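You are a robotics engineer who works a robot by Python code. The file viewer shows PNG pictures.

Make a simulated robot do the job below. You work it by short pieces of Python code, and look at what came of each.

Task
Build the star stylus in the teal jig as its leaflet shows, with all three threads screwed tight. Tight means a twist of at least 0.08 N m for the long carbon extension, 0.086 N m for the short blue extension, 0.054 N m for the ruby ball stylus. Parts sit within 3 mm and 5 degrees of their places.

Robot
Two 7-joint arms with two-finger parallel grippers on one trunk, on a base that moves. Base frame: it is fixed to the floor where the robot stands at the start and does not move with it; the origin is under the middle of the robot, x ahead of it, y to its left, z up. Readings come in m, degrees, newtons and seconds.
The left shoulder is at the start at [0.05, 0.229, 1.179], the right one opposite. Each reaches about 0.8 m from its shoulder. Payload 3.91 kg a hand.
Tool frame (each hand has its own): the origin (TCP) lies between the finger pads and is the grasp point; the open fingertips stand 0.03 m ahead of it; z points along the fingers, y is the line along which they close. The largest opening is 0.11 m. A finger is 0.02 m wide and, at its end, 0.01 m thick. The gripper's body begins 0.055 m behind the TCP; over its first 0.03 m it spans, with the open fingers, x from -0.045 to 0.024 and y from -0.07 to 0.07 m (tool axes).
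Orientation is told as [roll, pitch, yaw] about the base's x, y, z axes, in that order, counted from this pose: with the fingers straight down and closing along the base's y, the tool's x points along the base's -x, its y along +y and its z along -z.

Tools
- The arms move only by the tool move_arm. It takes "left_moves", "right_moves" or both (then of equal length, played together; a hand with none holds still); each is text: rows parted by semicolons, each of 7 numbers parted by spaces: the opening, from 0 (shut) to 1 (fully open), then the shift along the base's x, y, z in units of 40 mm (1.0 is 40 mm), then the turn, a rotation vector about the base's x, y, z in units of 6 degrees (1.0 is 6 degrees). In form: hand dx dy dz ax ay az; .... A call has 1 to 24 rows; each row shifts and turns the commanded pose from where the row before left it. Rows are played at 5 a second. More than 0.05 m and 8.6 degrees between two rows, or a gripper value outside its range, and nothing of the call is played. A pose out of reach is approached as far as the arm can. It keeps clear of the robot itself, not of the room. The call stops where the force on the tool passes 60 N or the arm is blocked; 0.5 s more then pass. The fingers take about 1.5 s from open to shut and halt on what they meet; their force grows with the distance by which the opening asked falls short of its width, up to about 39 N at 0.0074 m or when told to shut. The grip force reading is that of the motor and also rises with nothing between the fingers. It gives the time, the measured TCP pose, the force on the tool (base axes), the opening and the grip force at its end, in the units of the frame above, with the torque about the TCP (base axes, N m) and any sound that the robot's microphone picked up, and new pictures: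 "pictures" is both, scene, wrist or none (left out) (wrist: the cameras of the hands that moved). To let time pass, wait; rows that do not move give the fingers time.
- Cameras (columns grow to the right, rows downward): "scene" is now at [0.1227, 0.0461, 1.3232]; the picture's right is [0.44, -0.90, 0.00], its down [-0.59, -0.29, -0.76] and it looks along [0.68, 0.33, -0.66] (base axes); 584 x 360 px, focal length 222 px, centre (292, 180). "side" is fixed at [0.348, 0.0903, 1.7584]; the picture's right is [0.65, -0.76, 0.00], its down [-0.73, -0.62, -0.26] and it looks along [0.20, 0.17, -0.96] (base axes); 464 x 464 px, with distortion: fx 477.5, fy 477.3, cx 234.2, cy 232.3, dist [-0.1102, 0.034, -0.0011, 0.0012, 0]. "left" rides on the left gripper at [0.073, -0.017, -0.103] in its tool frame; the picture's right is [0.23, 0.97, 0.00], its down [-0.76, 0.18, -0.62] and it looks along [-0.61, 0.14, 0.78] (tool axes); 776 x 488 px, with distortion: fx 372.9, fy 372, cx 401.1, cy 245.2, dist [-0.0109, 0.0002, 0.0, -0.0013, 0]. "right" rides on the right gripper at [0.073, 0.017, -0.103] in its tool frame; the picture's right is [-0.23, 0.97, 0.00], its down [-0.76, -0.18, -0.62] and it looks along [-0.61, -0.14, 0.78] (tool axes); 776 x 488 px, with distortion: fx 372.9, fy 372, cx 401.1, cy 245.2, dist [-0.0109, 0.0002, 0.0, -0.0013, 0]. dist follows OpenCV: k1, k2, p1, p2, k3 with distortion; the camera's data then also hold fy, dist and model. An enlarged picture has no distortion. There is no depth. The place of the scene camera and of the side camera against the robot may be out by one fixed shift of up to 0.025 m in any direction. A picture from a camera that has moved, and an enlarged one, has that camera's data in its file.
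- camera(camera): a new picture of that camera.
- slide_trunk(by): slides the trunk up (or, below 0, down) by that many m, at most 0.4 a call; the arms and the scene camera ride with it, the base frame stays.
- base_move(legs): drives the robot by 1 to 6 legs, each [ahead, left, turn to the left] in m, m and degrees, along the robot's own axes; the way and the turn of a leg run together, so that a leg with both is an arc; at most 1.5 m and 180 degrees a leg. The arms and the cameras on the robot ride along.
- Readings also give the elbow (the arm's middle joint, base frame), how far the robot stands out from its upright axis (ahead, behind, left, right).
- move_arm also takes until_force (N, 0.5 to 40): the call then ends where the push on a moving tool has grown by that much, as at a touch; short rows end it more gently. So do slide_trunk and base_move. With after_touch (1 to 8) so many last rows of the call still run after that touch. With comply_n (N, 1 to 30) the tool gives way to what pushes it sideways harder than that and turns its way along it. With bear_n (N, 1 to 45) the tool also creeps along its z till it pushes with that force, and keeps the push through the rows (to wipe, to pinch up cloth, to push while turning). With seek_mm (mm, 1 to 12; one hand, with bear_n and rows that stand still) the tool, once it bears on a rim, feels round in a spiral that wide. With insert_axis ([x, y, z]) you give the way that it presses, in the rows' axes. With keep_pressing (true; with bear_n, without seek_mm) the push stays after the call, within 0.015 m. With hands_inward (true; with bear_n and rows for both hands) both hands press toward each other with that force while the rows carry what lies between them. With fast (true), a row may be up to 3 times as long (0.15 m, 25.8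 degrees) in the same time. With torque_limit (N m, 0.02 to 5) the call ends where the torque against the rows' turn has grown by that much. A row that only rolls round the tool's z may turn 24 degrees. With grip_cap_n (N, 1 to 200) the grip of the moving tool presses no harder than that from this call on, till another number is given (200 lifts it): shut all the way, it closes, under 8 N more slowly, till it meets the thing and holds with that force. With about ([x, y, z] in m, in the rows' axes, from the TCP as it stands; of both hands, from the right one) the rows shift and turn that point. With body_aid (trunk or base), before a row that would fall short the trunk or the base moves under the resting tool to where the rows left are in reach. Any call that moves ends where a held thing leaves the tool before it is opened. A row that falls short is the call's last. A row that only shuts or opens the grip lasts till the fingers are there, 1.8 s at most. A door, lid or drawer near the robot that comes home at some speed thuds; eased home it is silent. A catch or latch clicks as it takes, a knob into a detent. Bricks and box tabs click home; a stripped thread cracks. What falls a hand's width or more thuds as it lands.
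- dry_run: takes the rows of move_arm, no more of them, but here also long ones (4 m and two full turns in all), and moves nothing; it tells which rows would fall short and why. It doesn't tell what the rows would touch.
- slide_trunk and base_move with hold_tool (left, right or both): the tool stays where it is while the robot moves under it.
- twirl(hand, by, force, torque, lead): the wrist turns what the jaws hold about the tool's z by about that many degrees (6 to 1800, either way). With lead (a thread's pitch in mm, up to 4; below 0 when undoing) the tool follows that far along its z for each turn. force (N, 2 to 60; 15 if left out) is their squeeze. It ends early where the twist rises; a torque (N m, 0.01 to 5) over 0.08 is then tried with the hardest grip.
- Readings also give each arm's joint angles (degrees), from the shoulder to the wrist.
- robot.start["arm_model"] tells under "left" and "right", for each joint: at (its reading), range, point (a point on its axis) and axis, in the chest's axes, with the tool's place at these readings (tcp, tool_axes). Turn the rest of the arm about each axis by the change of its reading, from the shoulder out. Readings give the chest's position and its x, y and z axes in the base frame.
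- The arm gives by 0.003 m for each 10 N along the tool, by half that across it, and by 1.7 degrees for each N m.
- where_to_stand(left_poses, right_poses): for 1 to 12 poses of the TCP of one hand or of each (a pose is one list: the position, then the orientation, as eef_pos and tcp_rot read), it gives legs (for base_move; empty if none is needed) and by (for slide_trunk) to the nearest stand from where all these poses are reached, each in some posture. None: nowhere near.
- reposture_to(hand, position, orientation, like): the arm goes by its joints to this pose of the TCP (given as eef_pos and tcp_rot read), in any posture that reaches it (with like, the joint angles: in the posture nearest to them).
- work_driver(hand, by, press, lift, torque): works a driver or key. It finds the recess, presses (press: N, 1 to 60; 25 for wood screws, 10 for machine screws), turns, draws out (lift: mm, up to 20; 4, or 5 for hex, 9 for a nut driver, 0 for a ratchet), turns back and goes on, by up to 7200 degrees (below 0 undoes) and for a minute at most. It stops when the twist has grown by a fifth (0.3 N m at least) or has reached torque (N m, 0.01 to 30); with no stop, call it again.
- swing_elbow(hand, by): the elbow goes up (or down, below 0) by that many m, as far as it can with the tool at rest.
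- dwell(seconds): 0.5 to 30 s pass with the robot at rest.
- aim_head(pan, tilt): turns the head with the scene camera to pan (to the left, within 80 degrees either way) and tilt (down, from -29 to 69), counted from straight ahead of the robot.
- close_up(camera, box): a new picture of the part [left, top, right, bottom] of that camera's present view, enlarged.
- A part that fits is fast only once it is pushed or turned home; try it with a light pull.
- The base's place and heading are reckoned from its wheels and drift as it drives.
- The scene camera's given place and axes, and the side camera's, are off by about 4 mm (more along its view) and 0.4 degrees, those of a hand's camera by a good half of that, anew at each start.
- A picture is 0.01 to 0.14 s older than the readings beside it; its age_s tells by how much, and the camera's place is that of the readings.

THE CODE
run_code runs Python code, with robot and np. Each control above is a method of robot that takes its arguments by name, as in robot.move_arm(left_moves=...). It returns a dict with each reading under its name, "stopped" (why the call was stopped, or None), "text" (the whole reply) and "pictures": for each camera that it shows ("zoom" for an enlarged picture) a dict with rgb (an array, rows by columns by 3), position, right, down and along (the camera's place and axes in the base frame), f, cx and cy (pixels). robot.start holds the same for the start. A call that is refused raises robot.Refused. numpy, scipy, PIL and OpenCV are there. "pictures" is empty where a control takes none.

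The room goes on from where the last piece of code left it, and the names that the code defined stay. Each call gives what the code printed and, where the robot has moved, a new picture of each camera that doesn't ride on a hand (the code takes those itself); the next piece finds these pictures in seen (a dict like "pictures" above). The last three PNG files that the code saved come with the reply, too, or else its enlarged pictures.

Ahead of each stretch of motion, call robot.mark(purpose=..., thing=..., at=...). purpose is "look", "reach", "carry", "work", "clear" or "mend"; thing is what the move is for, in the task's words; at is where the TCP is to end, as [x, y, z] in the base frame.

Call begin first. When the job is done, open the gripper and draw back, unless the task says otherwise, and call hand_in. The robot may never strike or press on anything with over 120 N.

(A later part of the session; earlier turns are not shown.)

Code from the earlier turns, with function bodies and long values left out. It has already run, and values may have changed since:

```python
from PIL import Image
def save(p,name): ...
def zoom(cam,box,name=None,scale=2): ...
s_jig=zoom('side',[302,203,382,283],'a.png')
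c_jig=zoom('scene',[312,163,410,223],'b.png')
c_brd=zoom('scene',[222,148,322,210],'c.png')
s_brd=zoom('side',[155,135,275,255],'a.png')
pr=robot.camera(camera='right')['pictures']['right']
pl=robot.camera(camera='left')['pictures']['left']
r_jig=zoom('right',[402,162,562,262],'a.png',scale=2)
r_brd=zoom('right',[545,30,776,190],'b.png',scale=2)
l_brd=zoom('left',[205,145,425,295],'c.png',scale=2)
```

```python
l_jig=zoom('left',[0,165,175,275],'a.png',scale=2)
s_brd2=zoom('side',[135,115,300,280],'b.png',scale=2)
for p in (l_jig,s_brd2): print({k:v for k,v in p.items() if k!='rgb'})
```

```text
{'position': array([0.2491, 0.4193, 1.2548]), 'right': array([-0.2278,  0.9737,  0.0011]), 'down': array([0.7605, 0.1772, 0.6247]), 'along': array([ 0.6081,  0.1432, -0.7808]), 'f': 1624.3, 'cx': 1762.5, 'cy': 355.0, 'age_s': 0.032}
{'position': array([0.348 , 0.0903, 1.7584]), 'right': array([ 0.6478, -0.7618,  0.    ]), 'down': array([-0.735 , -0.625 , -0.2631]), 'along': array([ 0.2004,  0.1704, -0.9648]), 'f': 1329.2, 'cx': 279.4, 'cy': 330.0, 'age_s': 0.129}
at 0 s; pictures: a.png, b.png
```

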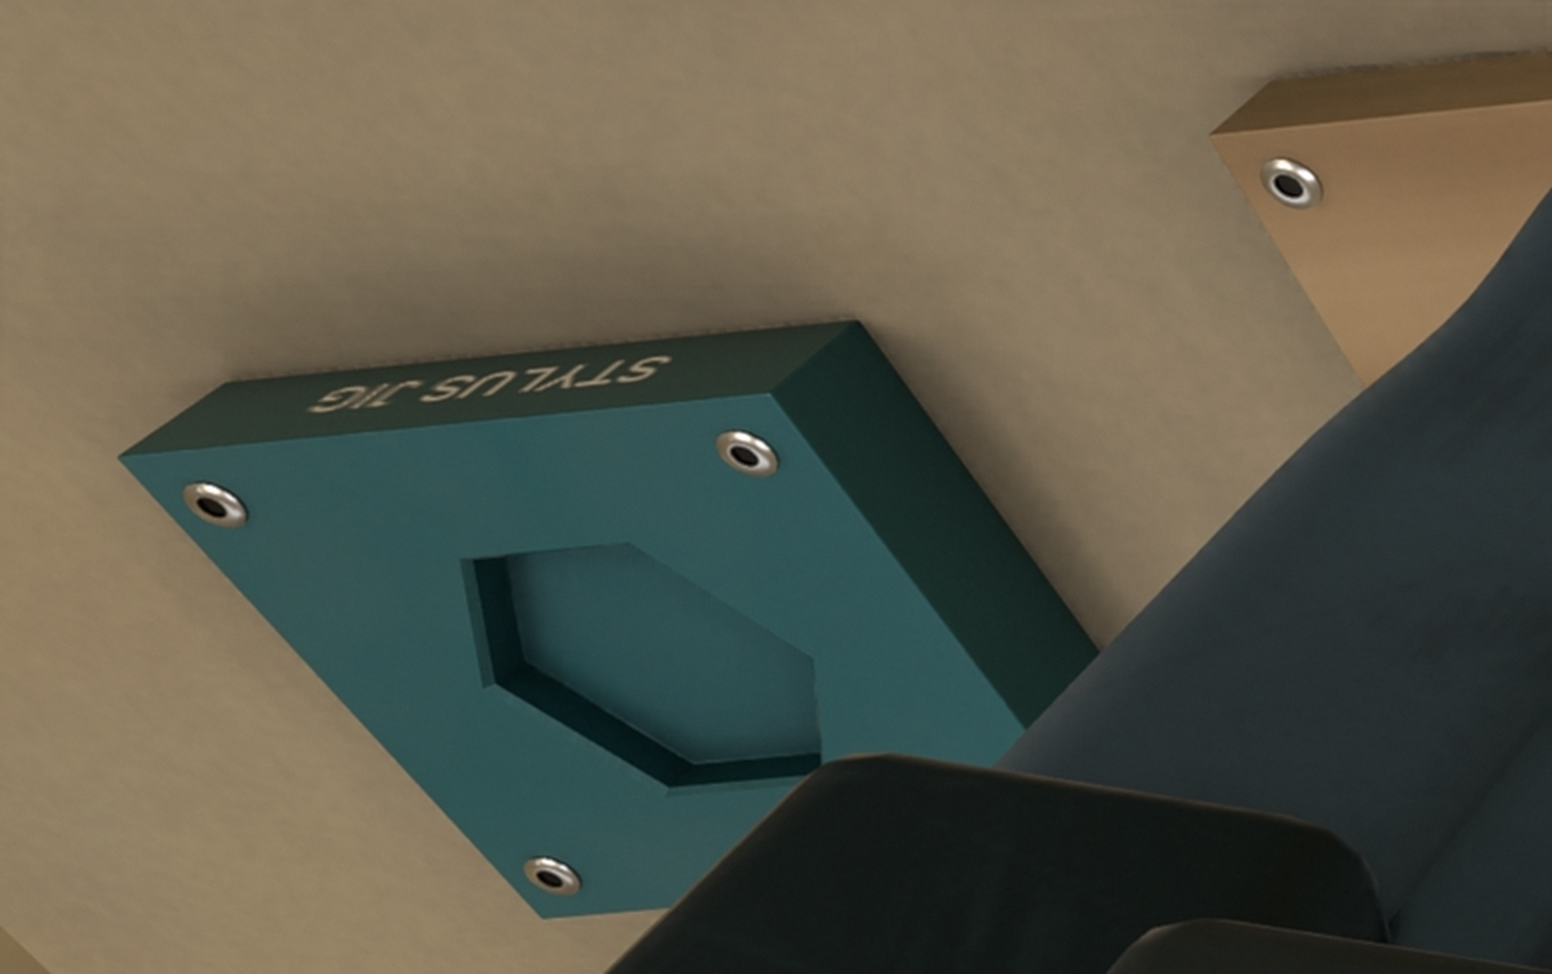

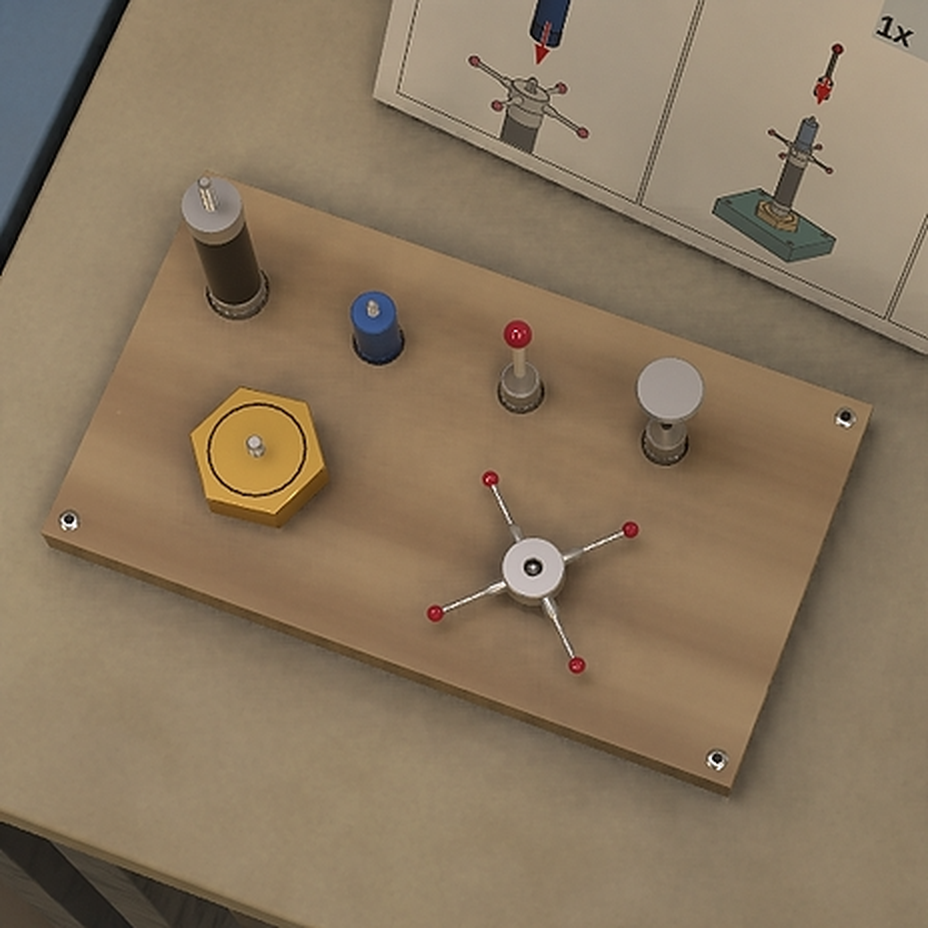

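```python
from scipy.optimize import least_squares
from scipy.spatial.transform import Rotation as Rot
np.set_printoptions(precision=4,suppress=True,linewidth=150)
obs=[]
def add(p,cam,d,s=2):
    for k,(u,v) in d.items(): obs.append((p,cam,k,u/s,v/s))
add(s_jig,'side',dict(J_fl=(259,121),J_fr=(818,320),J_nr=(664,806),J_nl=(93,599),Jb_nl=(75,623),Jb_nr=(634,828),S_fl=(293,182),S_fr=(755,346),S_nr=(630,738),S_nl=(160,566),
  P_l=(308,406),P_fl=(423,308),P_fr=(573,361),P_r=(608,513),P_nr=(493,610),P_nl=(341,555)))
add(c_jig,'scene',dict(J_fl=(364,196),J_fr=(750,225),J_nr=(810,472),J_nl=(383,436),Jb_nl=(371,492),Jb_nr=(791,527),S_fl=(400,216),S_fr=(721,240),S_nr=(766,438),S_nl=(418,410),
  P_l=(468,316),P_fl=(512,261),P_fr=(618,269),P_r=(683,333),P_nr=(640,394),P_nl=(531,385),BS_fr=(33,128),BS_nr=(10,481)))
add(r_jig,'right',dict(J_nl=(1001,144),J_nr=(297,509),J_fr=(603,941),J_fl=(1259,639),Jb_nl=(966,70),Jb_nr=(288,431),S_nl=(963,235),S_nr=(388,531),S_fr=(631,883),S_fl=(1177,630),
  P_nl=(803,408),P_l=(969,486),P_fl=(946,649),P_fr=(767,734),P_r=(607,662),P_nr=(620,500)))
add(l_jig,'left',dict(J_nl=(771,393),J_nr=(119,457),J_fr=(543,918),Jb_nl=(859,320),Jb_nr=(226,382),S_nl=(745,455),S_nr=(212,506),S_fr=(549,878),B_nr=(1210,134),Bb_nr=(1273,81),BS_nr=(1289,186),
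  P_nr=(460,559),P_nl=(629,542),P_l=(812,657),P_fr=(668,797),P_r=(483,688)))
add(s_brd2,'side',dict(BS_nl=(69,520),BS_nr=(717,759),BS_fr=(845,417),B_fr=(873,406)))
add(s_brd,'side',dict(ball=(555.5,303),st_fl=(518,502),st_fr=(711.5,572.5),st_nr=(637.5,759.5),st_nl=(442,687.5),st_top=(577,624),hex_stud=(193,452),hex_top=(196,461.5),blue_stud=(355,261),blue_top=(357,273),car_stud=(124,92),car_top=(134,125),BS_nr=(831,888),
  H_fl=(174,375),H_fr=(266,396),H_r=(289,483),H_nr=(220,550),H_nl=(127,528),H_l=(104,441)))
add(c_brd,'scene',dict(ball=(664,186),st_fl=(660.5,399.5),st_fr=(858.5,414.5),st_nr=(835.5,555.5),st_nl=(625.5,538),st_top=(745,461),hex_stud=(340,396),hex_top=(343,418.5),blue_stud=(467,236),blue_top=(469,253),car_stud=(240,46),car_top=(249,99),
  BS_nl=(91,559),BS_nr=(1058,641),BS_fr=(1081,297),B_nl=(52,581),B_nr=(1090,670),B_fr=(1109,285),Bb_nl=(63,624),Bb_nr=(1085,712),
  H_fl=(307,366),H_fr=(402,366),H_r=(441,418),H_nr=(381,474),H_nl=(282,475),H_l=(248,419)))
add(r_brd,'right',dict(ball=(1174,815),st_fl=(970.5,553),st_fr=(658,706),st_nr=(597,463.5),st_nl=(931,288),st_top=(800,517),blue_top=(1425,585),blue_stud=(1458,599),BS_nr=(231,559),B_nr=(173,543),Bb_nr=(146,518),
  H_nr=(1411,127),H_r=(1341,293),H_fr=(1451,347)))
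add(l_brd,'left',dict(ball=(375,818),st_fl=(350,527),hex_stud=(720,433),hex_top=(727,409),blue_top=(690,700),blue_stud=(683,724),car_top=(936,840),car_stud=(924,908),BS_nl=(989,129),B_nl=(1027,80),Bb_nl=(1033,42),
  H_nl=(749,299),H_l=(854,384),H_fl=(833,490),H_fr=(709,515),H_r=(604,435),H_nr=(619,325)))
cams=['side','scene','right','left']
def ray(p,u,v):
    d=p['along']+p['right']*(u-p['cx'])/p['f']+p['down']*(v-p['cy'])/p['f']
    return p['position'],d/np.linalg.norm(d)
def tri(rs):
    A=np.zeros((3,3));b=np.zeros(3)
    for o,d in rs:
        M=np.eye(3)-np.outer(d,d);A+=M;b+=M@o
    return np.linalg.solve(A,b)
names=sorted({o[2] for o in obs})
X0={n:tri([ray(o[0],o[3],o[4]) for o in obs if o[2]==n]) for n in names}
def proj(p,X,dt=np.zeros(3),dr=np.zeros(3)):
    R=Rot.from_rotvec(dr).as_matrix()@np.array([p['right'],p['down'],p['along']]).T
    q=(np.asarray(X)-p['position']-dt)@R
    return np.stack([p['cx']+p['f']*q[...,0]/q[...,2],p['cy']+p['f']*q[...,1]/q[...,2]],-1)
def res(x):
    c=x[:24].reshape(4,6);P=dict(zip(names,x[24:].reshape(-1,3)));r=[]
    for p,cam,k,u,v in obs:
        i=cams.index(cam); r+=list((proj(p,P[k],c[i,:3],c[i,3:])-[u,v])/0.6)
    for i,(st,sr) in enumerate([(0.013,0.3),(0.013,0.3),(0.0015,0.18),(0.0015,0.18)]):
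        r+=list(c[i,:3]/st)+list(c[i,3:]/np.radians(sr))
    return np.array(r)
sol=least_squares(res,np.r_[np.zeros(24),np.concatenate([X0[n] for n in names])],loss='soft_l1',x_scale=1e-3)
C=sol.x[:24].reshape(4,6);P=dict(zip(names,sol.x[24:].reshape(-1,3)))
for i,c in enumerate(cams): print(c,C[i,:3]*1000,np.degrees(C[i,3:]))
print('rms',np.sqrt(np.mean(res(sol.x)[:-24]**2))*0.6)
for n in names: print(n,P[n])
```

```text
side [-10.6531 -11.7314   3.0203] [ 0.0594  0.1083 -0.0702]
scene [ -8.6969 -13.0427   4.6015] [ 0.1671 -0.2455 -0.007 ]
right [ 3.821   0.6647 -0.969 ] [-0.0218  0.0128 -0.2218]
left [-1.9561 -0.3808  0.8163] [-0.2162  0.0085  0.0313]
rms 0.2716157514979994
BS_fr [0.6561 0.2173 0.8677]
BS_nl [0.449  0.403  0.8667]
BS_nr [0.53   0.1728 0.8675]
B_fr [0.6664 0.2126 0.8663]
B_nl [0.4393 0.4081 0.8651]
B_nr [0.5253 0.1628 0.866 ]
Bb_nl [0.4389 0.4077 0.8504]
Bb_nr [0.5257 0.1629 0.8506]
H_fl [0.5222 0.3855 0.8812]
H_fr [0.5332 0.3632 0.8817]
H_l [0.4974 0.3869 0.8816]
H_nl [0.484  0.3667 0.8814]
H_nr [0.4949 0.3445 0.8817]
H_r [0.5198 0.3429 0.8812]
J_fl [0.6651 0.1267 0.8704]
J_fr [0.6983 0.0327 0.8706]
J_nl [0.5805 0.097  0.8705]
J_nr [0.6138 0.0029 0.8706]
Jb_nl [0.5805 0.0969 0.851 ]
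Jb_nr [0.6136 0.0029 0.8513]
P_fl [0.6566 0.085  0.8707]
P_fr [0.6658 0.0599 0.8704]
P_l [0.6303 0.0897 0.8709]
P_nl [0.6132 0.0696 0.8708]
P_nr [0.622  0.0447 0.8709]
P_r [0.648  0.0397 0.871 ]
S_fl [0.6596 0.1155 0.872 ]
S_fr [0.6869 0.038  0.8722]
S_nl [0.5917 0.0915 0.8718]
S_nr [0.6189 0.0141 0.8721]
ball [0.5889 0.3126 0.9202]
blue_stud [0.5707 0.3645 0.8994]
blue_top [0.5706 0.3643 0.8925]
car_stud [0.5527 0.4167 0.9555]
car_top [0.5523 0.4164 0.9388]
hex_stud [0.5085 0.3649 0.8892]
hex_top [0.5082 0.3648 0.8818]
st_fl [0.5537 0.2959 0.8792]
st_fr [0.5711 0.2465 0.8795]
st_nl [0.5044 0.2787 0.879 ]
st_nr [0.5218 0.2292 0.8792]
st_top [0.5378 0.2626 0.8836]
at 0 s; pictures: none, as the robot has not moved
```

```python
def cray(p,cam,u,v,s=2):
    i=cams.index(cam); o,d=ray(p,u/s,v/s); return o+C[i,:3],Rot.from_rotvec(C[i,3:]).apply(d)
def atz(r,z): o,d=r; return o+d*(z-o[2])/d[2]
print('pocket floor fr',tri([cray(r_jig,'right',761,697),cray(l_jig,'left',695,764),cray(c_jig,'scene',611,291),cray(s_jig,'side',559,377)]))
print('pocket chamfer fr',tri([cray(r_jig,'right',767,722),cray(l_jig,'left',673,787),cray(c_jig,'scene',615,275),cray(s_jig,'side',567,367)]))
print('pocket floor r',tri([cray(r_jig,'right',616,633),cray(l_jig,'left',525,660)]))
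print('pocket chamfer r',tri([cray(r_jig,'right',614,655),cray(l_jig,'left',495,683)]))
sl=zoom('side',[195,0,464,225]); cl=zoom('scene',[250,65,400,180])
for n,a,b in [('bl',(12,245),(81,301)),('br',(322,389),(461,353))]:
    print(n,tri([cray(sl,'side',*a,s=1),cray(cl,'scene',*b,s=1)]))
print('1 corner',tri([cray(sl,'side',64,34,s=1),cray(cl,'scene',107,55,s=1)]))
sc=robot.start['pictures']['scene']
for uv in [(194,226),(437,250)]: print('table',atz(cray(sc,'scene',*uv,s=1),0.851))
for uv in [(252,320),(355,336)]: print('leg',atz(cray(sc,'scene',*uv,s=1),0.0))
# diameters
def wid(p,cam,a,b,X):
    i=cams.index(cam); d=(X-p['position']-C[i,:3])@p['along']; return abs(a-b)/2*d/p['f']
print('carbon',wid(s_brd,'side',93,175,P['car_top']),'blue',wid(s_brd,'side',326,388,P['blue_top']),'hub',wid(s_brd,'side',535,619,P['st_top']),'ruby body',wid(s_brd,'side',533,587,np.array([.589,.3126,.878])))
poses=[[0.508,0.365,0.904,0,0,56],[0.639,0.065,0.90,0,0,49],[0.552,0.416,0.93,0,0,20],[0.639,0.065,1.06,0,0,20],[0.639,0.065,1.0,0,0,-70]]
print(robot.where_to_stand(left_poses=poses)['text'])
a=zoom('left',[100,120,330,300],'a.png'); b=zoom('left',[490,185,720,365],'b.png'); c=zoom('scene',[340,60,510,190],'c.png')
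```

```text
pocket floor fr [0.6643 0.06   0.864 ]
pocket chamfer fr [0.6647 0.0601 0.8692]
pocket floor r [0.6475 0.0416 0.8648]
pocket chamfer r [0.6477 0.0407 0.8699]
bl [0.645  0.4332 0.8561]
br [0.7429 0.0241 0.8559]
1 corner [0.7772 0.4579 1.0883]
table [0.3286 0.4292 0.851 ]
table [ 0.5337 -0.1487  0.851 ]
leg [0.3868 0.4047 0.    ]
leg [ 0.5568 -0.1017  0.    ]
carbon 0.0199979978354055 blue 0.015786423420655324 hub 0.021037350870570865 ruby body 0.013880411196022766
legs: [[0.15, 0.0, 0.0]]
by: 0.0
at 0 s; pictures: scene, side, a.png, b.png, c.png
```

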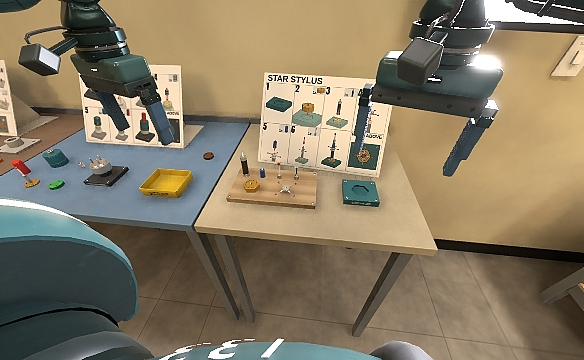

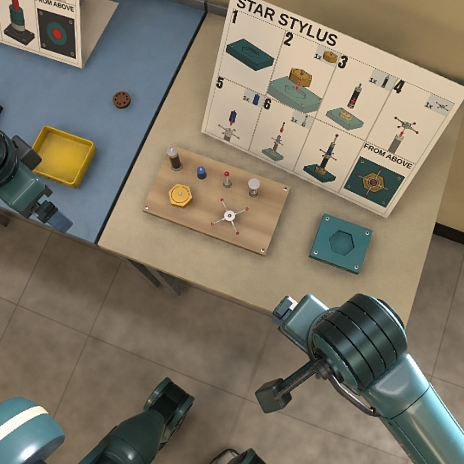

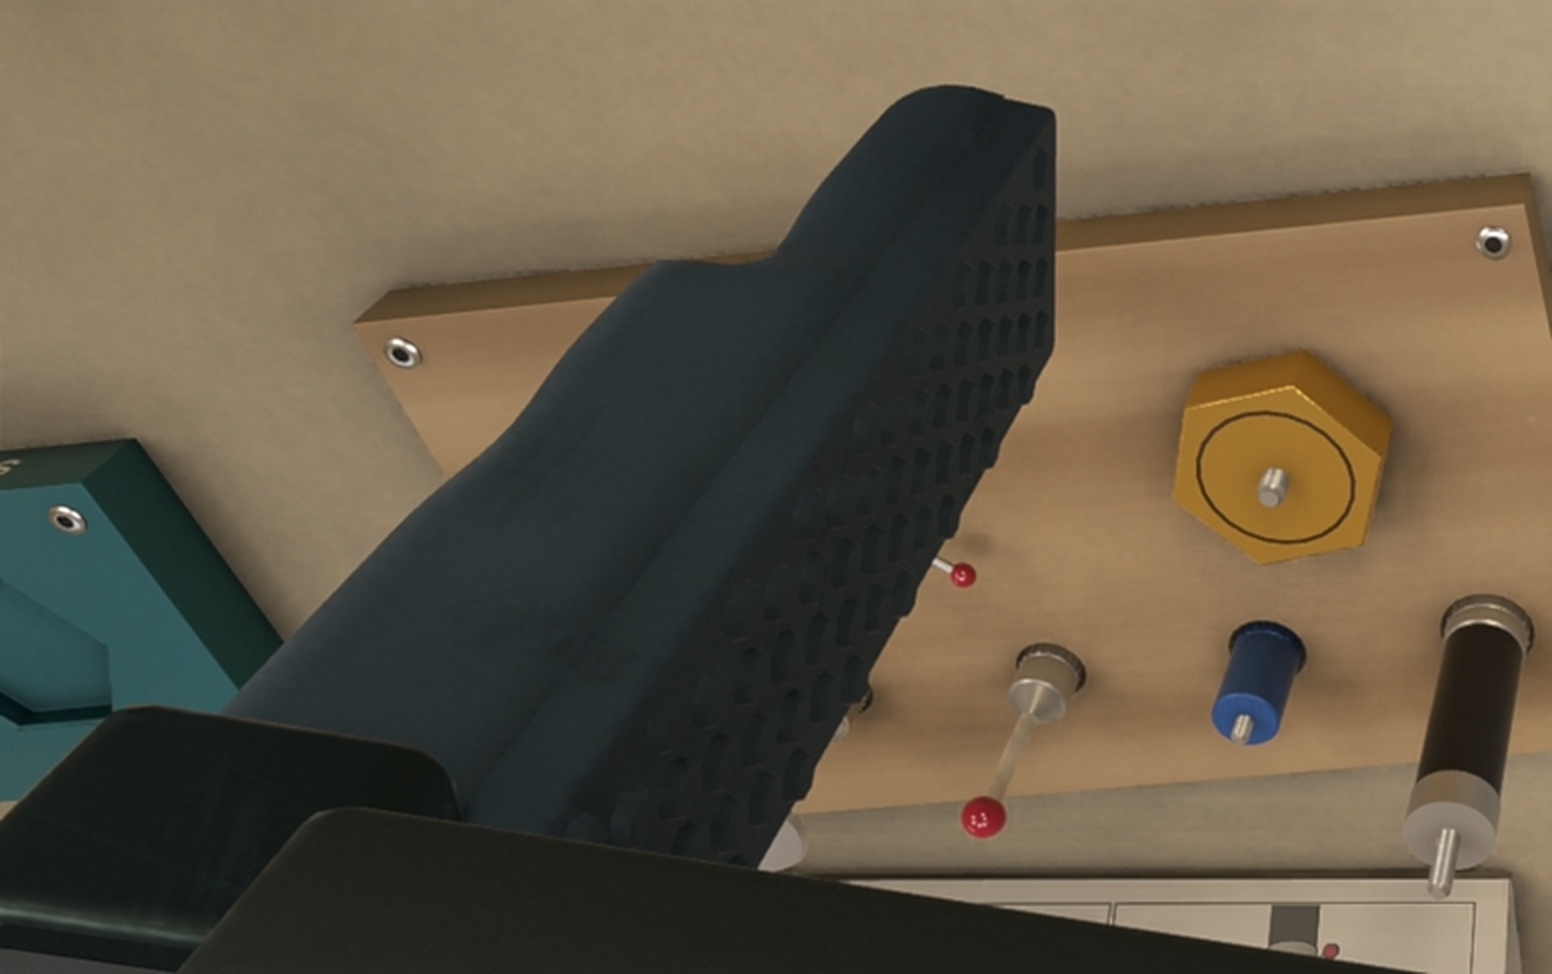

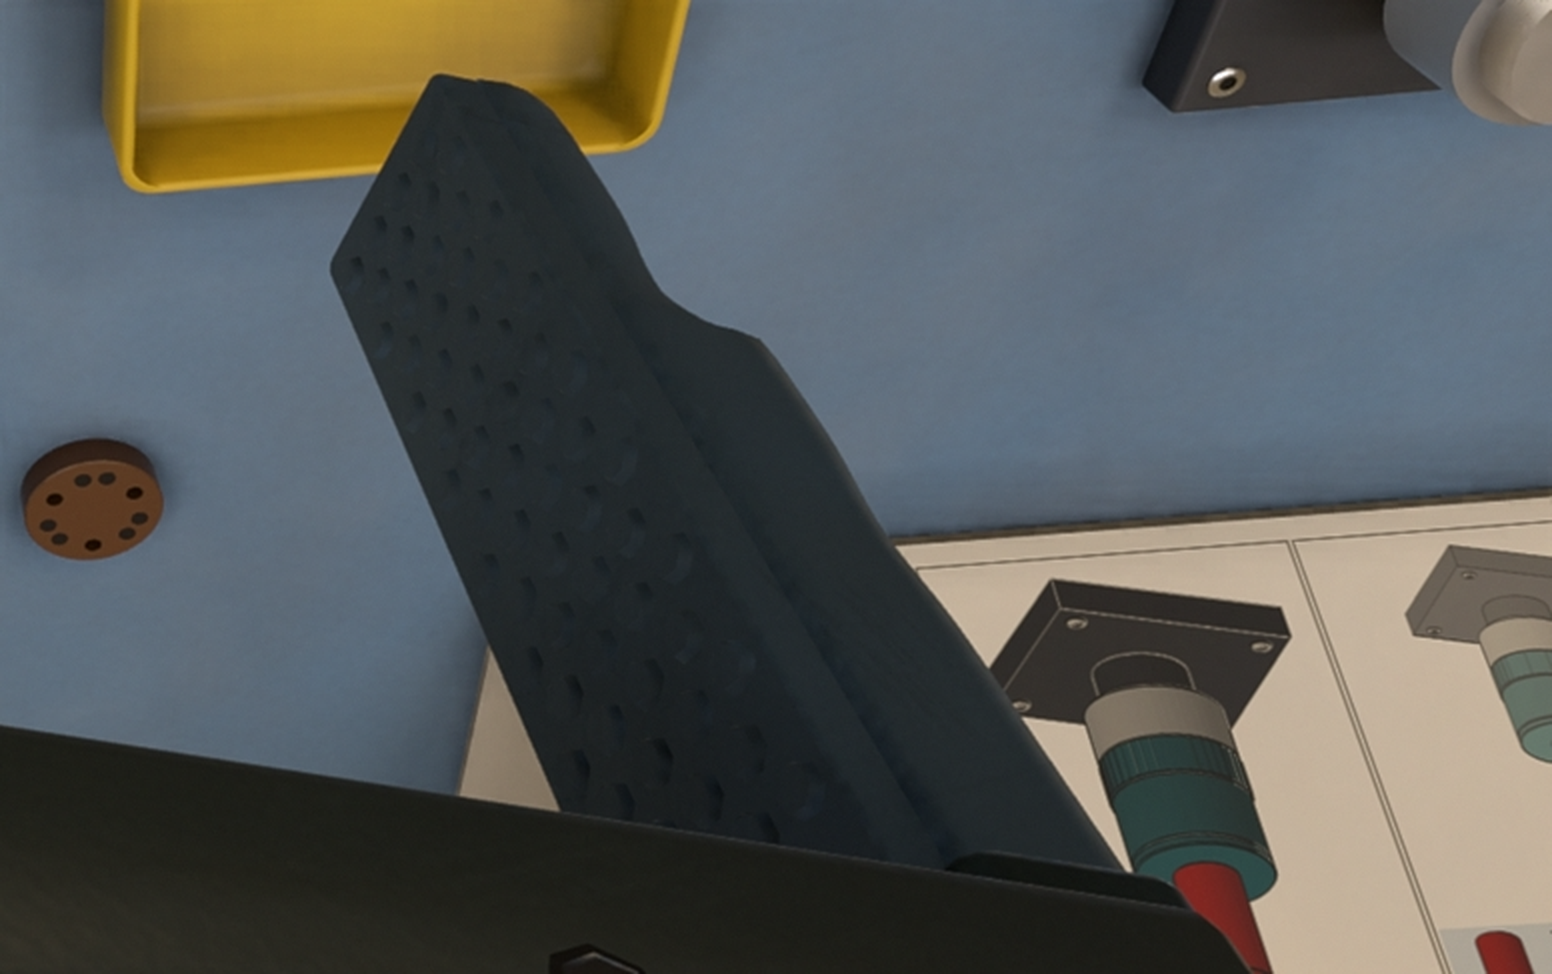

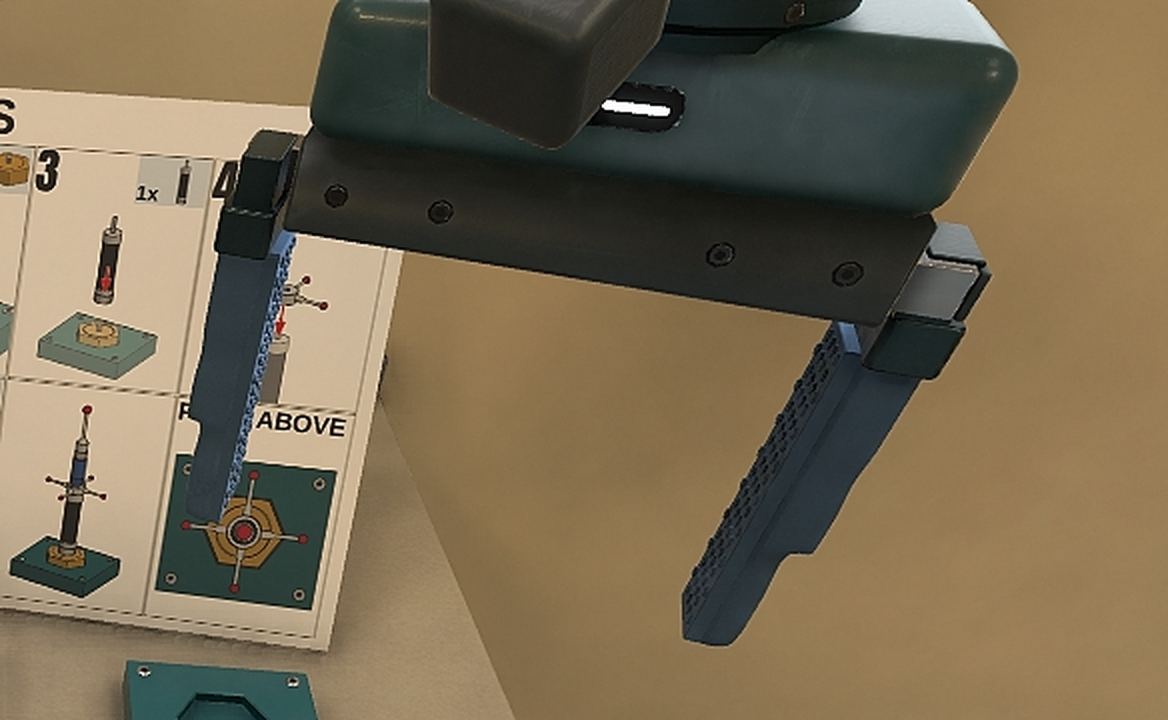

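```python
fin_a,fin_b=a,b
robot.mark(purpose="reach",thing="hex base on the parts board",at=[0.535,0.25,1.15])
r=robot.base_move(legs=[[0.06,0,-25]])
print(r['text']); last=r
pl=robot.camera(camera='left')['pictures']['left']; save(pl,'c.png')
print({k:v for k,v in pl.items() if k!='rgb'})
```

```text
time_s: 1.8
left_eef_pos: [0.536, 0.2431, 1.1517]
left_tcp_rot: [0.1, -0.1, -25.4]
left_force: [0.3, 0.1, 0.3]
left_torque: [-0.02, -0.01, 0.03]
left_grip_width: 0.11
left_gripper_force: 0.1
left_joint angles: [16.7, 114.7, -2.9, 111.0, 117.5, -94.8, 18.0]
left_elbow: [0.3029, 0.4328, 1.3084]
right_eef_pos: [0.4373, -0.1845, 1.168]
right_tcp_rot: [-0.1, 0.0, -25.6]
right_force: [-0.5, -0.5, 0.6]
right_torque: [-0.04, 0.01, 0.03]
right_grip_width: 0.1102
right_gripper_force: 0.1
right_joint angles: [111.6, 12.0, -84.3, 86.5, -69.1, 100.9, -102.4]
right_elbow: [0.2434, -0.4037, 1.2955]
trunk travel left (down, up): [-0.399, 0.104]
robot x, y, heading: [0.0581, -0.0136, -25.8]
stands out: [0.461, 0.295, 0.58, 0.332]
chest position: [0.0585, -0.0129, 1.1799]
chest axes: [[0.9028, -0.4301, 0.0003], [0.4301, 0.9028, -0.0002], [-0.0001, 0.0003, 1.0]]
head pan, tilt: [26.3, 41.0]
{'position': array([0.4628, 0.2581, 1.2553]), 'right': array([ 0.2113,  0.9774, -0.0012]), 'down': array([ 0.7632, -0.1642,  0.6249]), 'along': array([ 0.6106, -0.133 , -0.7807]), 'f': 372.9, 'cx': 401.1, 'cy': 245.2, 'fy': 372.0, 'dist': array([-0.0109,  0.0002,  0.    , -0.0013,  0.    ]), 'model': 'radial', 'age_s': 0.046}
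at 2 s; pictures: scene, side, c.png
```

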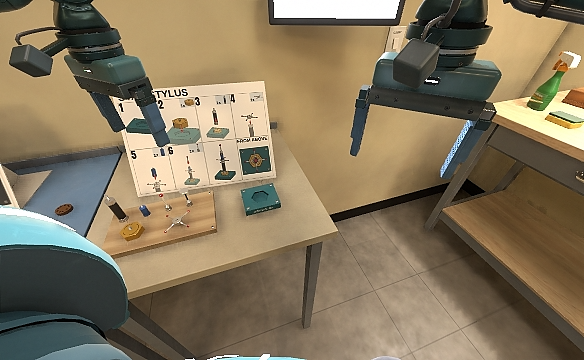

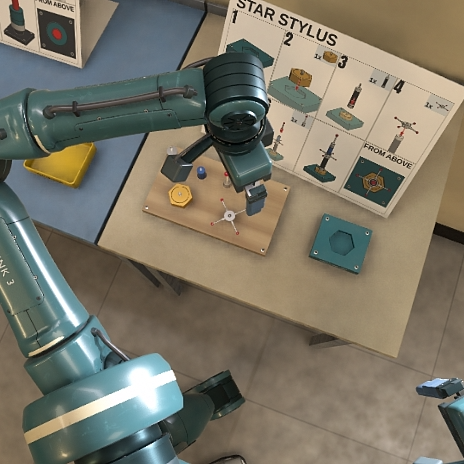

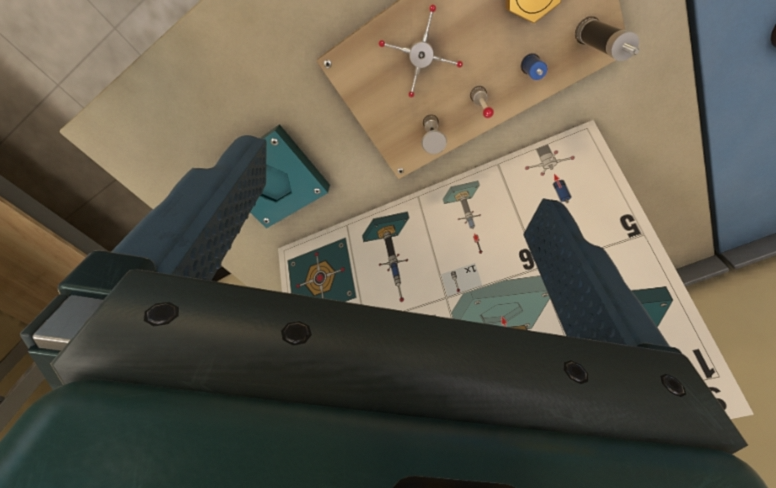

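```python
import cv2
R0=np.diag([-1.,1,-1])
def Rtool(rpy): return Rot.from_euler('xyz',rpy,degrees=True).as_matrix()@R0
def camR(p): return np.array([p['right'],p['down'],p['along']]).T
pr2=robot.camera(camera='right'); print(pr2.keys()); pr2=pr2['pictures']['right']
for p,rd,h in [(l_jig,robot.start,'left'),(pl,last,'left'),(r_jig,robot.start,'right'),(pr2,last,'right')]:
    R=Rtool(rd[h+'_tcp_rot']); print(h,p['position'],R.T@(p['position']-rd[h+'_eef_pos']),(R.T@camR(p)).T.ravel())
for i in range(2): print(robot.camera(camera='left')['pictures']['left']['position'])
print(seen['scene']['position'],seen['side']['position'],seen['side']['right'],seen['scene']['right'])
print(last['left_eef_pos'],last['left_joint angles'],last['left_tcp_rot'])
def distort(p,uv):
    x=(uv[0]-p['cx'])/p['f']; y=(uv[1]-p['cy'])/p['f']
    if 'dist' not in p: return np.array(uv)
    k1,k2,p1,p2,k3=p['dist']; r2=x*x+y*y; k=1+k1*r2+k2*r2*r2
    return np.array([p['cx']+p['f']*(x*k+2*p1*x*y+p2*(r2+2*x*x)),p['cy']+p['fy']*(y*k+p1*(r2+2*y*y)+2*p2*x*y)])
def zat(cam,X,k=6,name=None,full=None,scale=2):
    p=full or robot.camera(camera=cam)['pictures'][cam]; H,W=p['rgb'].shape[:2]
    i=cams.index(cam)
    uv=distort(p,proj(p,X,C[i,:3],C[i,3:]) if i<2 else proj(p,X)); w,h=W/k,H/k
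    l=float(np.clip(uv[0]-w/2,0,W-w)); t=float(np.clip(uv[1]-h/2,0,H-h))
    return zoom(cam,[int(l),int(t),int(l+w),int(t+h)],name,scale)
z=zat('left',P['st_top'],4,'a.png'); z=zat('left',P['BS_fr'],6,'b.png',scale=1)
z_leaf=zoom('left',[270,190,450,310],'c.png')
```

```text
dict_keys(['stopped', 'text', 'taken', 'pictures'])
left [0.2491 0.4193 1.2548] [ 0.0712 -0.0169 -0.1015] [ 0.2261  0.9741  0.0002 -0.7619  0.177  -0.6231 -0.607   0.1408  0.7821]
left [0.4628 0.2581 1.2553] [ 0.0724 -0.0177 -0.1038] [ 0.2284  0.9736  0.0025 -0.7609  0.1801 -0.6233 -0.6073  0.1404  0.782 ]
right [0.3416 0.0243 1.2707] [ 0.076   0.0166 -0.1024] [-0.227   0.9739  0.0006 -0.7635 -0.1776 -0.621  -0.6046 -0.1415  0.7839]
right [ 0.3787 -0.1382  1.2705] [ 0.0729  0.0163 -0.1025] [-0.2244  0.9745 -0.0018 -0.7626 -0.1767 -0.6222 -0.6066 -0.1382  0.7829]
[0.4628 0.2581 1.2553]
[0.4628 0.2581 1.2553]
[ 0.1886 -0.0241  1.3232] [0.3481 0.0903 1.7584] [ 0.6478 -0.7618  0.    ] [ 0.0137 -0.9999  0.0003]
[0.536, 0.2431, 1.1517] [16.7, 114.7, -2.9, 111.0, 117.5, -94.8, 18.0] [0.1, -0.1, -25.4]
at 2 s; pictures: a.png, b.png, c.png
```

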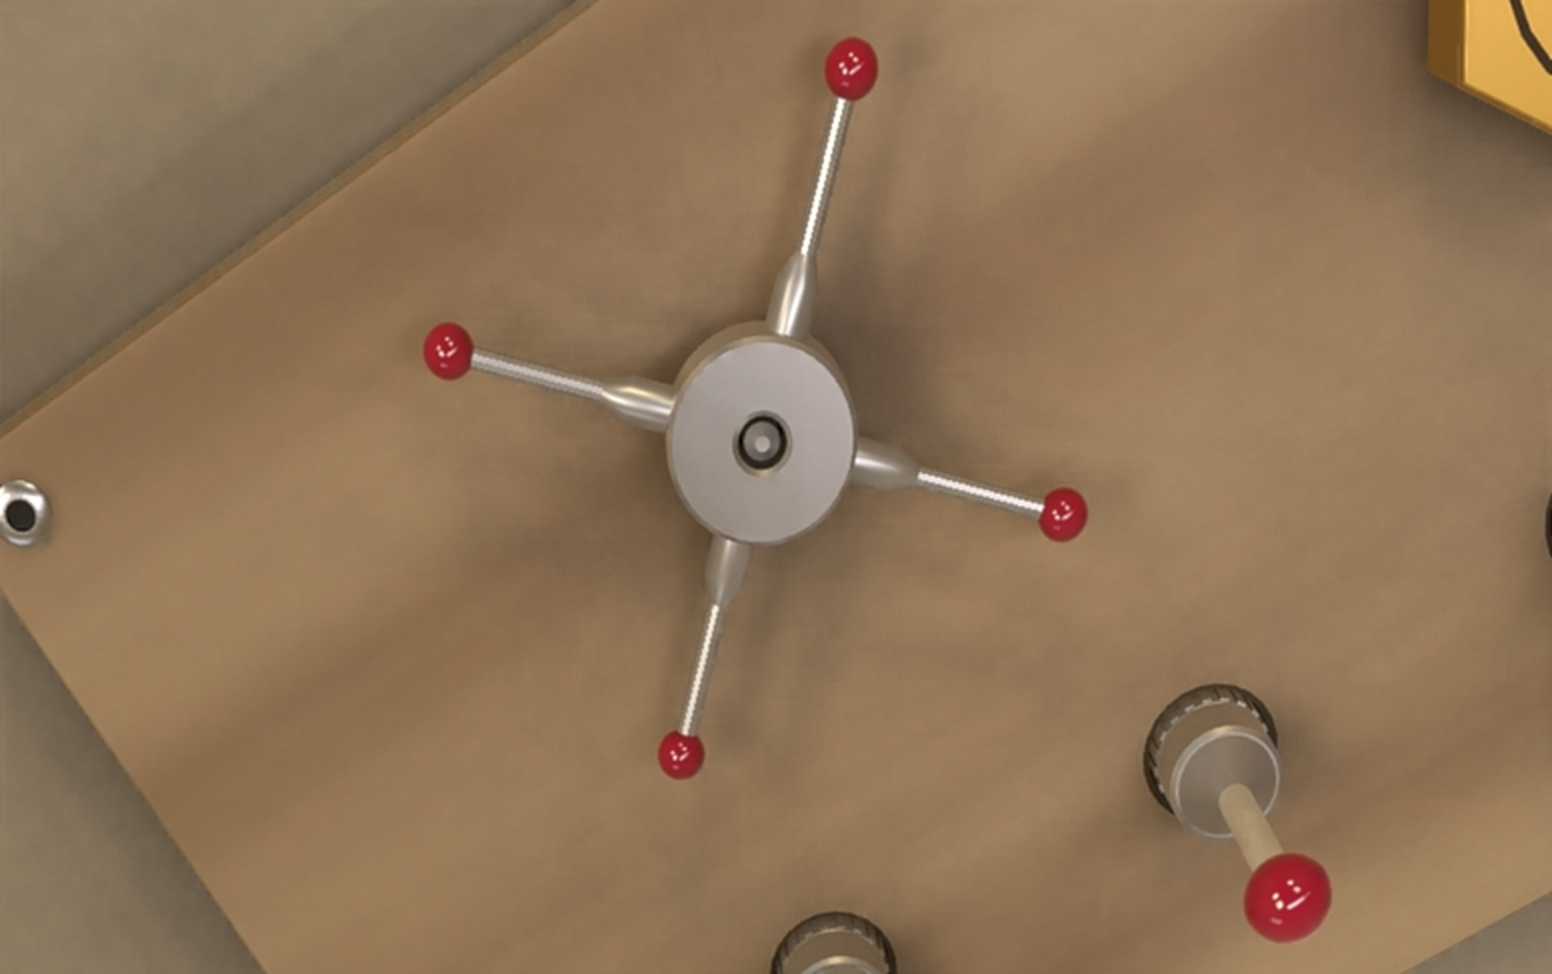

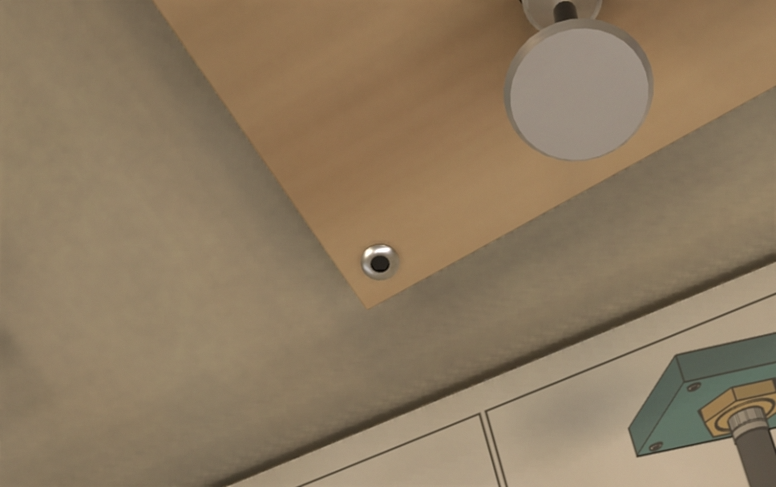

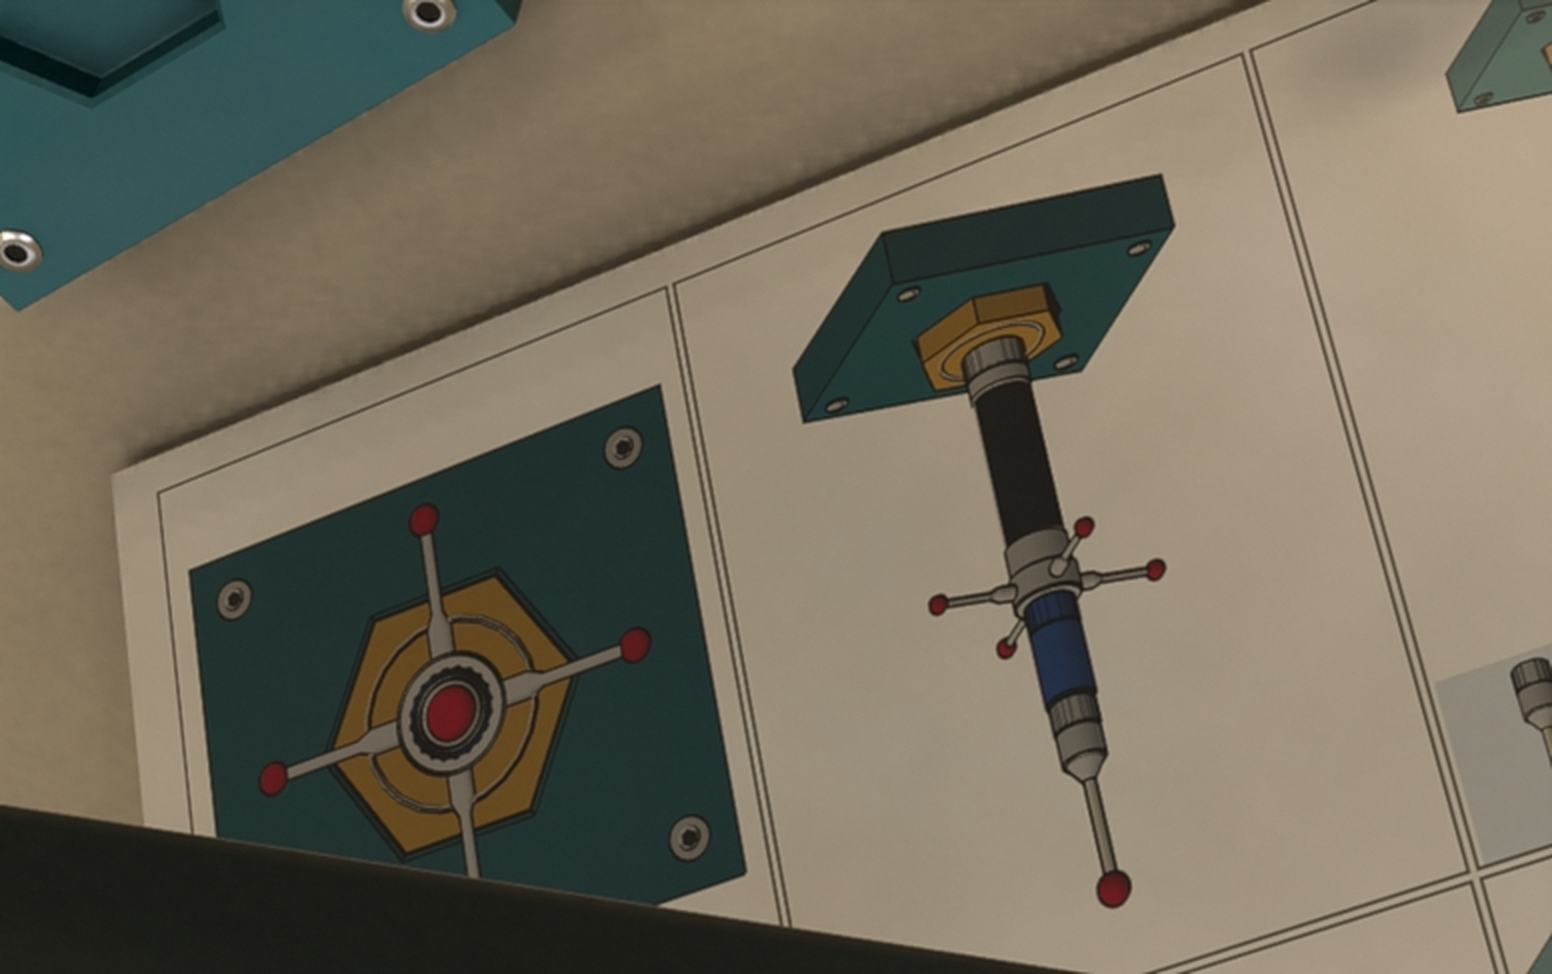

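```python
from scipy import ndimage as ndi
HE=np.zeros(6)   # correction of left camera in its own axes: shift, rotvec
def truecam(p,he=None):
    he=HE if he is None else he
    R=camR(p); U,_,Vt=np.linalg.svd(R); R=U@Vt
    return p['position']+R@he[:3], R@Rot.from_rotvec(he[3:]).as_matrix()
def projT(p,X,T=None):
    o,R=T or truecam(p); q=(np.asarray(X)-o)@R
    return np.stack([p['cx']+p['f']*q[...,0]/q[...,2],p['cy']+p['f']*q[...,1]/q[...,2]],-1),q[...,2]
def zl(X,k=6,name=None,full=None,scale=2):
    p=full or robot.camera(camera='left')['pictures']['left']; H,W=p['rgb'].shape[:2]
    uv=distort(p,projT(p,X)[0]); w,h=W/k,H/k
    l=float(np.clip(uv[0]-w/2,0,W-w)); t=float(np.clip(uv[1]-h/2,0,H-h))
    return zoom('left',[int(l),int(t),int(l+w),int(t+h)],name,scale)
def detect(z,uv,dep,kind,rad,tol=0.006):
    im=cv2.GaussianBlur(z['rgb'].astype(np.float32),(0,0),0.8); s=z['f']/dep; rp=rad*s
    if kind=='red': m=(im[...,0]>2.3*im[...,1])&(im[...,0]>45)&(im[...,2]>0.75*im[...,1])
    else: m=(im.max(2)<62)&((im.max(2)-im.min(2))<16)
    m=ndi.binary_fill_holes(m); L,n=ndi.label(m); best=None
    for i,sl in enumerate(ndi.find_objects(L)):
        mm=(L[sl]==i+1); A=mm.sum()
        if not (0.35*np.pi*rp**2<A<2.2*np.pi*rp**2): continue
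        if sl[0].start==0 or sl[1].start==0 or sl[0].stop==m.shape[0] or sl[1].stop==m.shape[1]: continue
        c=max(cv2.findContours(mm.astype(np.uint8),cv2.RETR_EXTERNAL,cv2.CHAIN_APPROX_NONE)[0],key=len)
        if len(c)<8: continue
        e=cv2.fitEllipse(c); em=np.zeros(mm.shape,np.uint8); cv2.ellipse(em,e,1,-1)
        iou=(mm&(em>0)).sum()/(mm|(em>0)).sum()
        if iou<(0.9 if kind=='red' else 0.82): continue
        yy,xx=np.nonzero(mm); u=xx+sl[1].start+.5; v=yy+sl[0].start+.5
        if kind=='red':
            d=np.c_[(u-z['cx'])/z['f'],(v-z['cy'])/z['f'],np.ones(len(u))]; nn=np.linalg.norm(d,axis=1); dm=(d/nn[:,None]**4).sum(0)
            cu=np.array([z['cx']+z['f']*dm[0]/dm[2],z['cy']+z['f']*dm[1]/dm[2]])
        else: cu=np.array([u.mean(),v.mean()])
        dd=np.linalg.norm(cu-uv)/s
        if dd<tol and (best is None or dd<best[0]): best=(dd,cu,np.sqrt(A/np.pi)/s)
    return best
FEAT={k:('dark',0.0016) for k in ['S_fl','S_fr','S_nl','S_nr','BS_fr','BS_nl','BS_nr','BS_fl']}
FEAT.update({k:('red',0.0026) for k in ['st_fl','st_fr','st_nl','st_nr']}); FEAT['ball']=('red',0.0046)
P['BS_fl']=P['BS_nl']+P['BS_fr']-P['BS_nr']
W_={k:v.copy() for k,v in P.items()}
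views=[]
def survey(tag,rd=None,cmd=None,show='m.png',tol=0.006):
    full=robot.camera(camera='left')['pictures']['left']; V=dict(tag=tag,full=full,rd=rd,cmd=cmd,pts={}); tiles=[]
    for k,(kind,rad) in FEAT.items():
        uv,dep=projT(full,W_[k])
        if dep<0.03 or not(4<uv[0]<772 and 4<uv[1]<270+(uv[0]-130)*0.14): continue
        z=zl(W_[k],6 if dep>0.2 else 4,full=full); uv,dep=projT(z,W_[k]); b=detect(z,uv,dep,kind,rad,tol)
        if b is None: continue
        V['pts'][k]=(b[1]-[z['cx'],z['cy']])/z['f']
        h=int(3*rad*z['f']/dep); t=cv2.resize(cv2.getRectSubPix(z['rgb'],(2*h,2*h),tuple((b[1]-.5).astype(float))),(120,120),interpolation=cv2.INTER_CUBIC)
        cv2.circle(t,(60,60),2,(0,255,0),-1); cv2.putText(t,k,(2,12),0,0.45,(255,255,0),1); tiles.append(t)
    views.append(V)
    if show:
        im=full['rgb']; rows=[im]
        for i in range(0,len(tiles),6):
            row=np.zeros((120,776,3),np.uint8); tt=np.hstack(tiles[i:i+6]); row[:,:tt.shape[1]]=tt; rows.append(row)
        Image.fromarray(np.vstack(rows)).save(show)
    o,R=truecam(full)
    print(tag,{k:np.round((v*((W_[k]-o)@R)[2]-((W_[k]-o)@R)[:2])*1000,2).tolist() for k,v in V['pts'].items()})
    return V
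V=survey('v0',last,tol=0.008)
z0a=zl((P['car_top']+P['blue_top'])/2,4,'a.png'); z0b=zl(P['J_fl'],4,'b.png')
# finger tip corners in the nominal tool frame
Rct=np.array([[0.2268,0.9739,0.0],[-0.7618,0.1774,-0.6228],[-0.6066,0.1413,0.7824]]).T; tct=np.array([0.073,-0.017,-0.103])
for p,uv,y in [(fin_a,(1056,108),-0.055),(fin_a,(1056,354),-0.055),(fin_b,(436,70),0.055),(fin_b,(328,268),0.055)]:
    d=Rct@np.array([(uv[0]/2-p['cx'])/p['f'],(uv[1]/2-p['cy'])/p['f'],1]); print(tct+d*(y-tct[1])/d[1],tct+d*(0.03-tct[2])/d[2])
```

```text
v0 {'S_fl': [-1.48, 2.64], 'S_fr': [-1.04, 2.25], 'S_nl': [-1.03, 3.07], 'BS_fr': [-1.93, 3.36], 'BS_nr': [-1.3, 3.81], 'st_fl': [-2.26, 3.89], 'st_fr': [-2.0, 3.7], 'st_nr': [-1.84, 3.91], 'ball': [-2.65, 3.66]}
[ 0.0043 -0.055   0.0368] [ 0.0076 -0.0532  0.03  ]
[-0.0168 -0.055   0.0374] [-0.0121 -0.053   0.03  ]
[0.011  0.055  0.0236] [0.0079 0.0587 0.03  ]
[-0.0077  0.055   0.0236] [-0.0118  0.0587  0.03  ]
at 2 s; pictures: m.png, a.png, b.png
```

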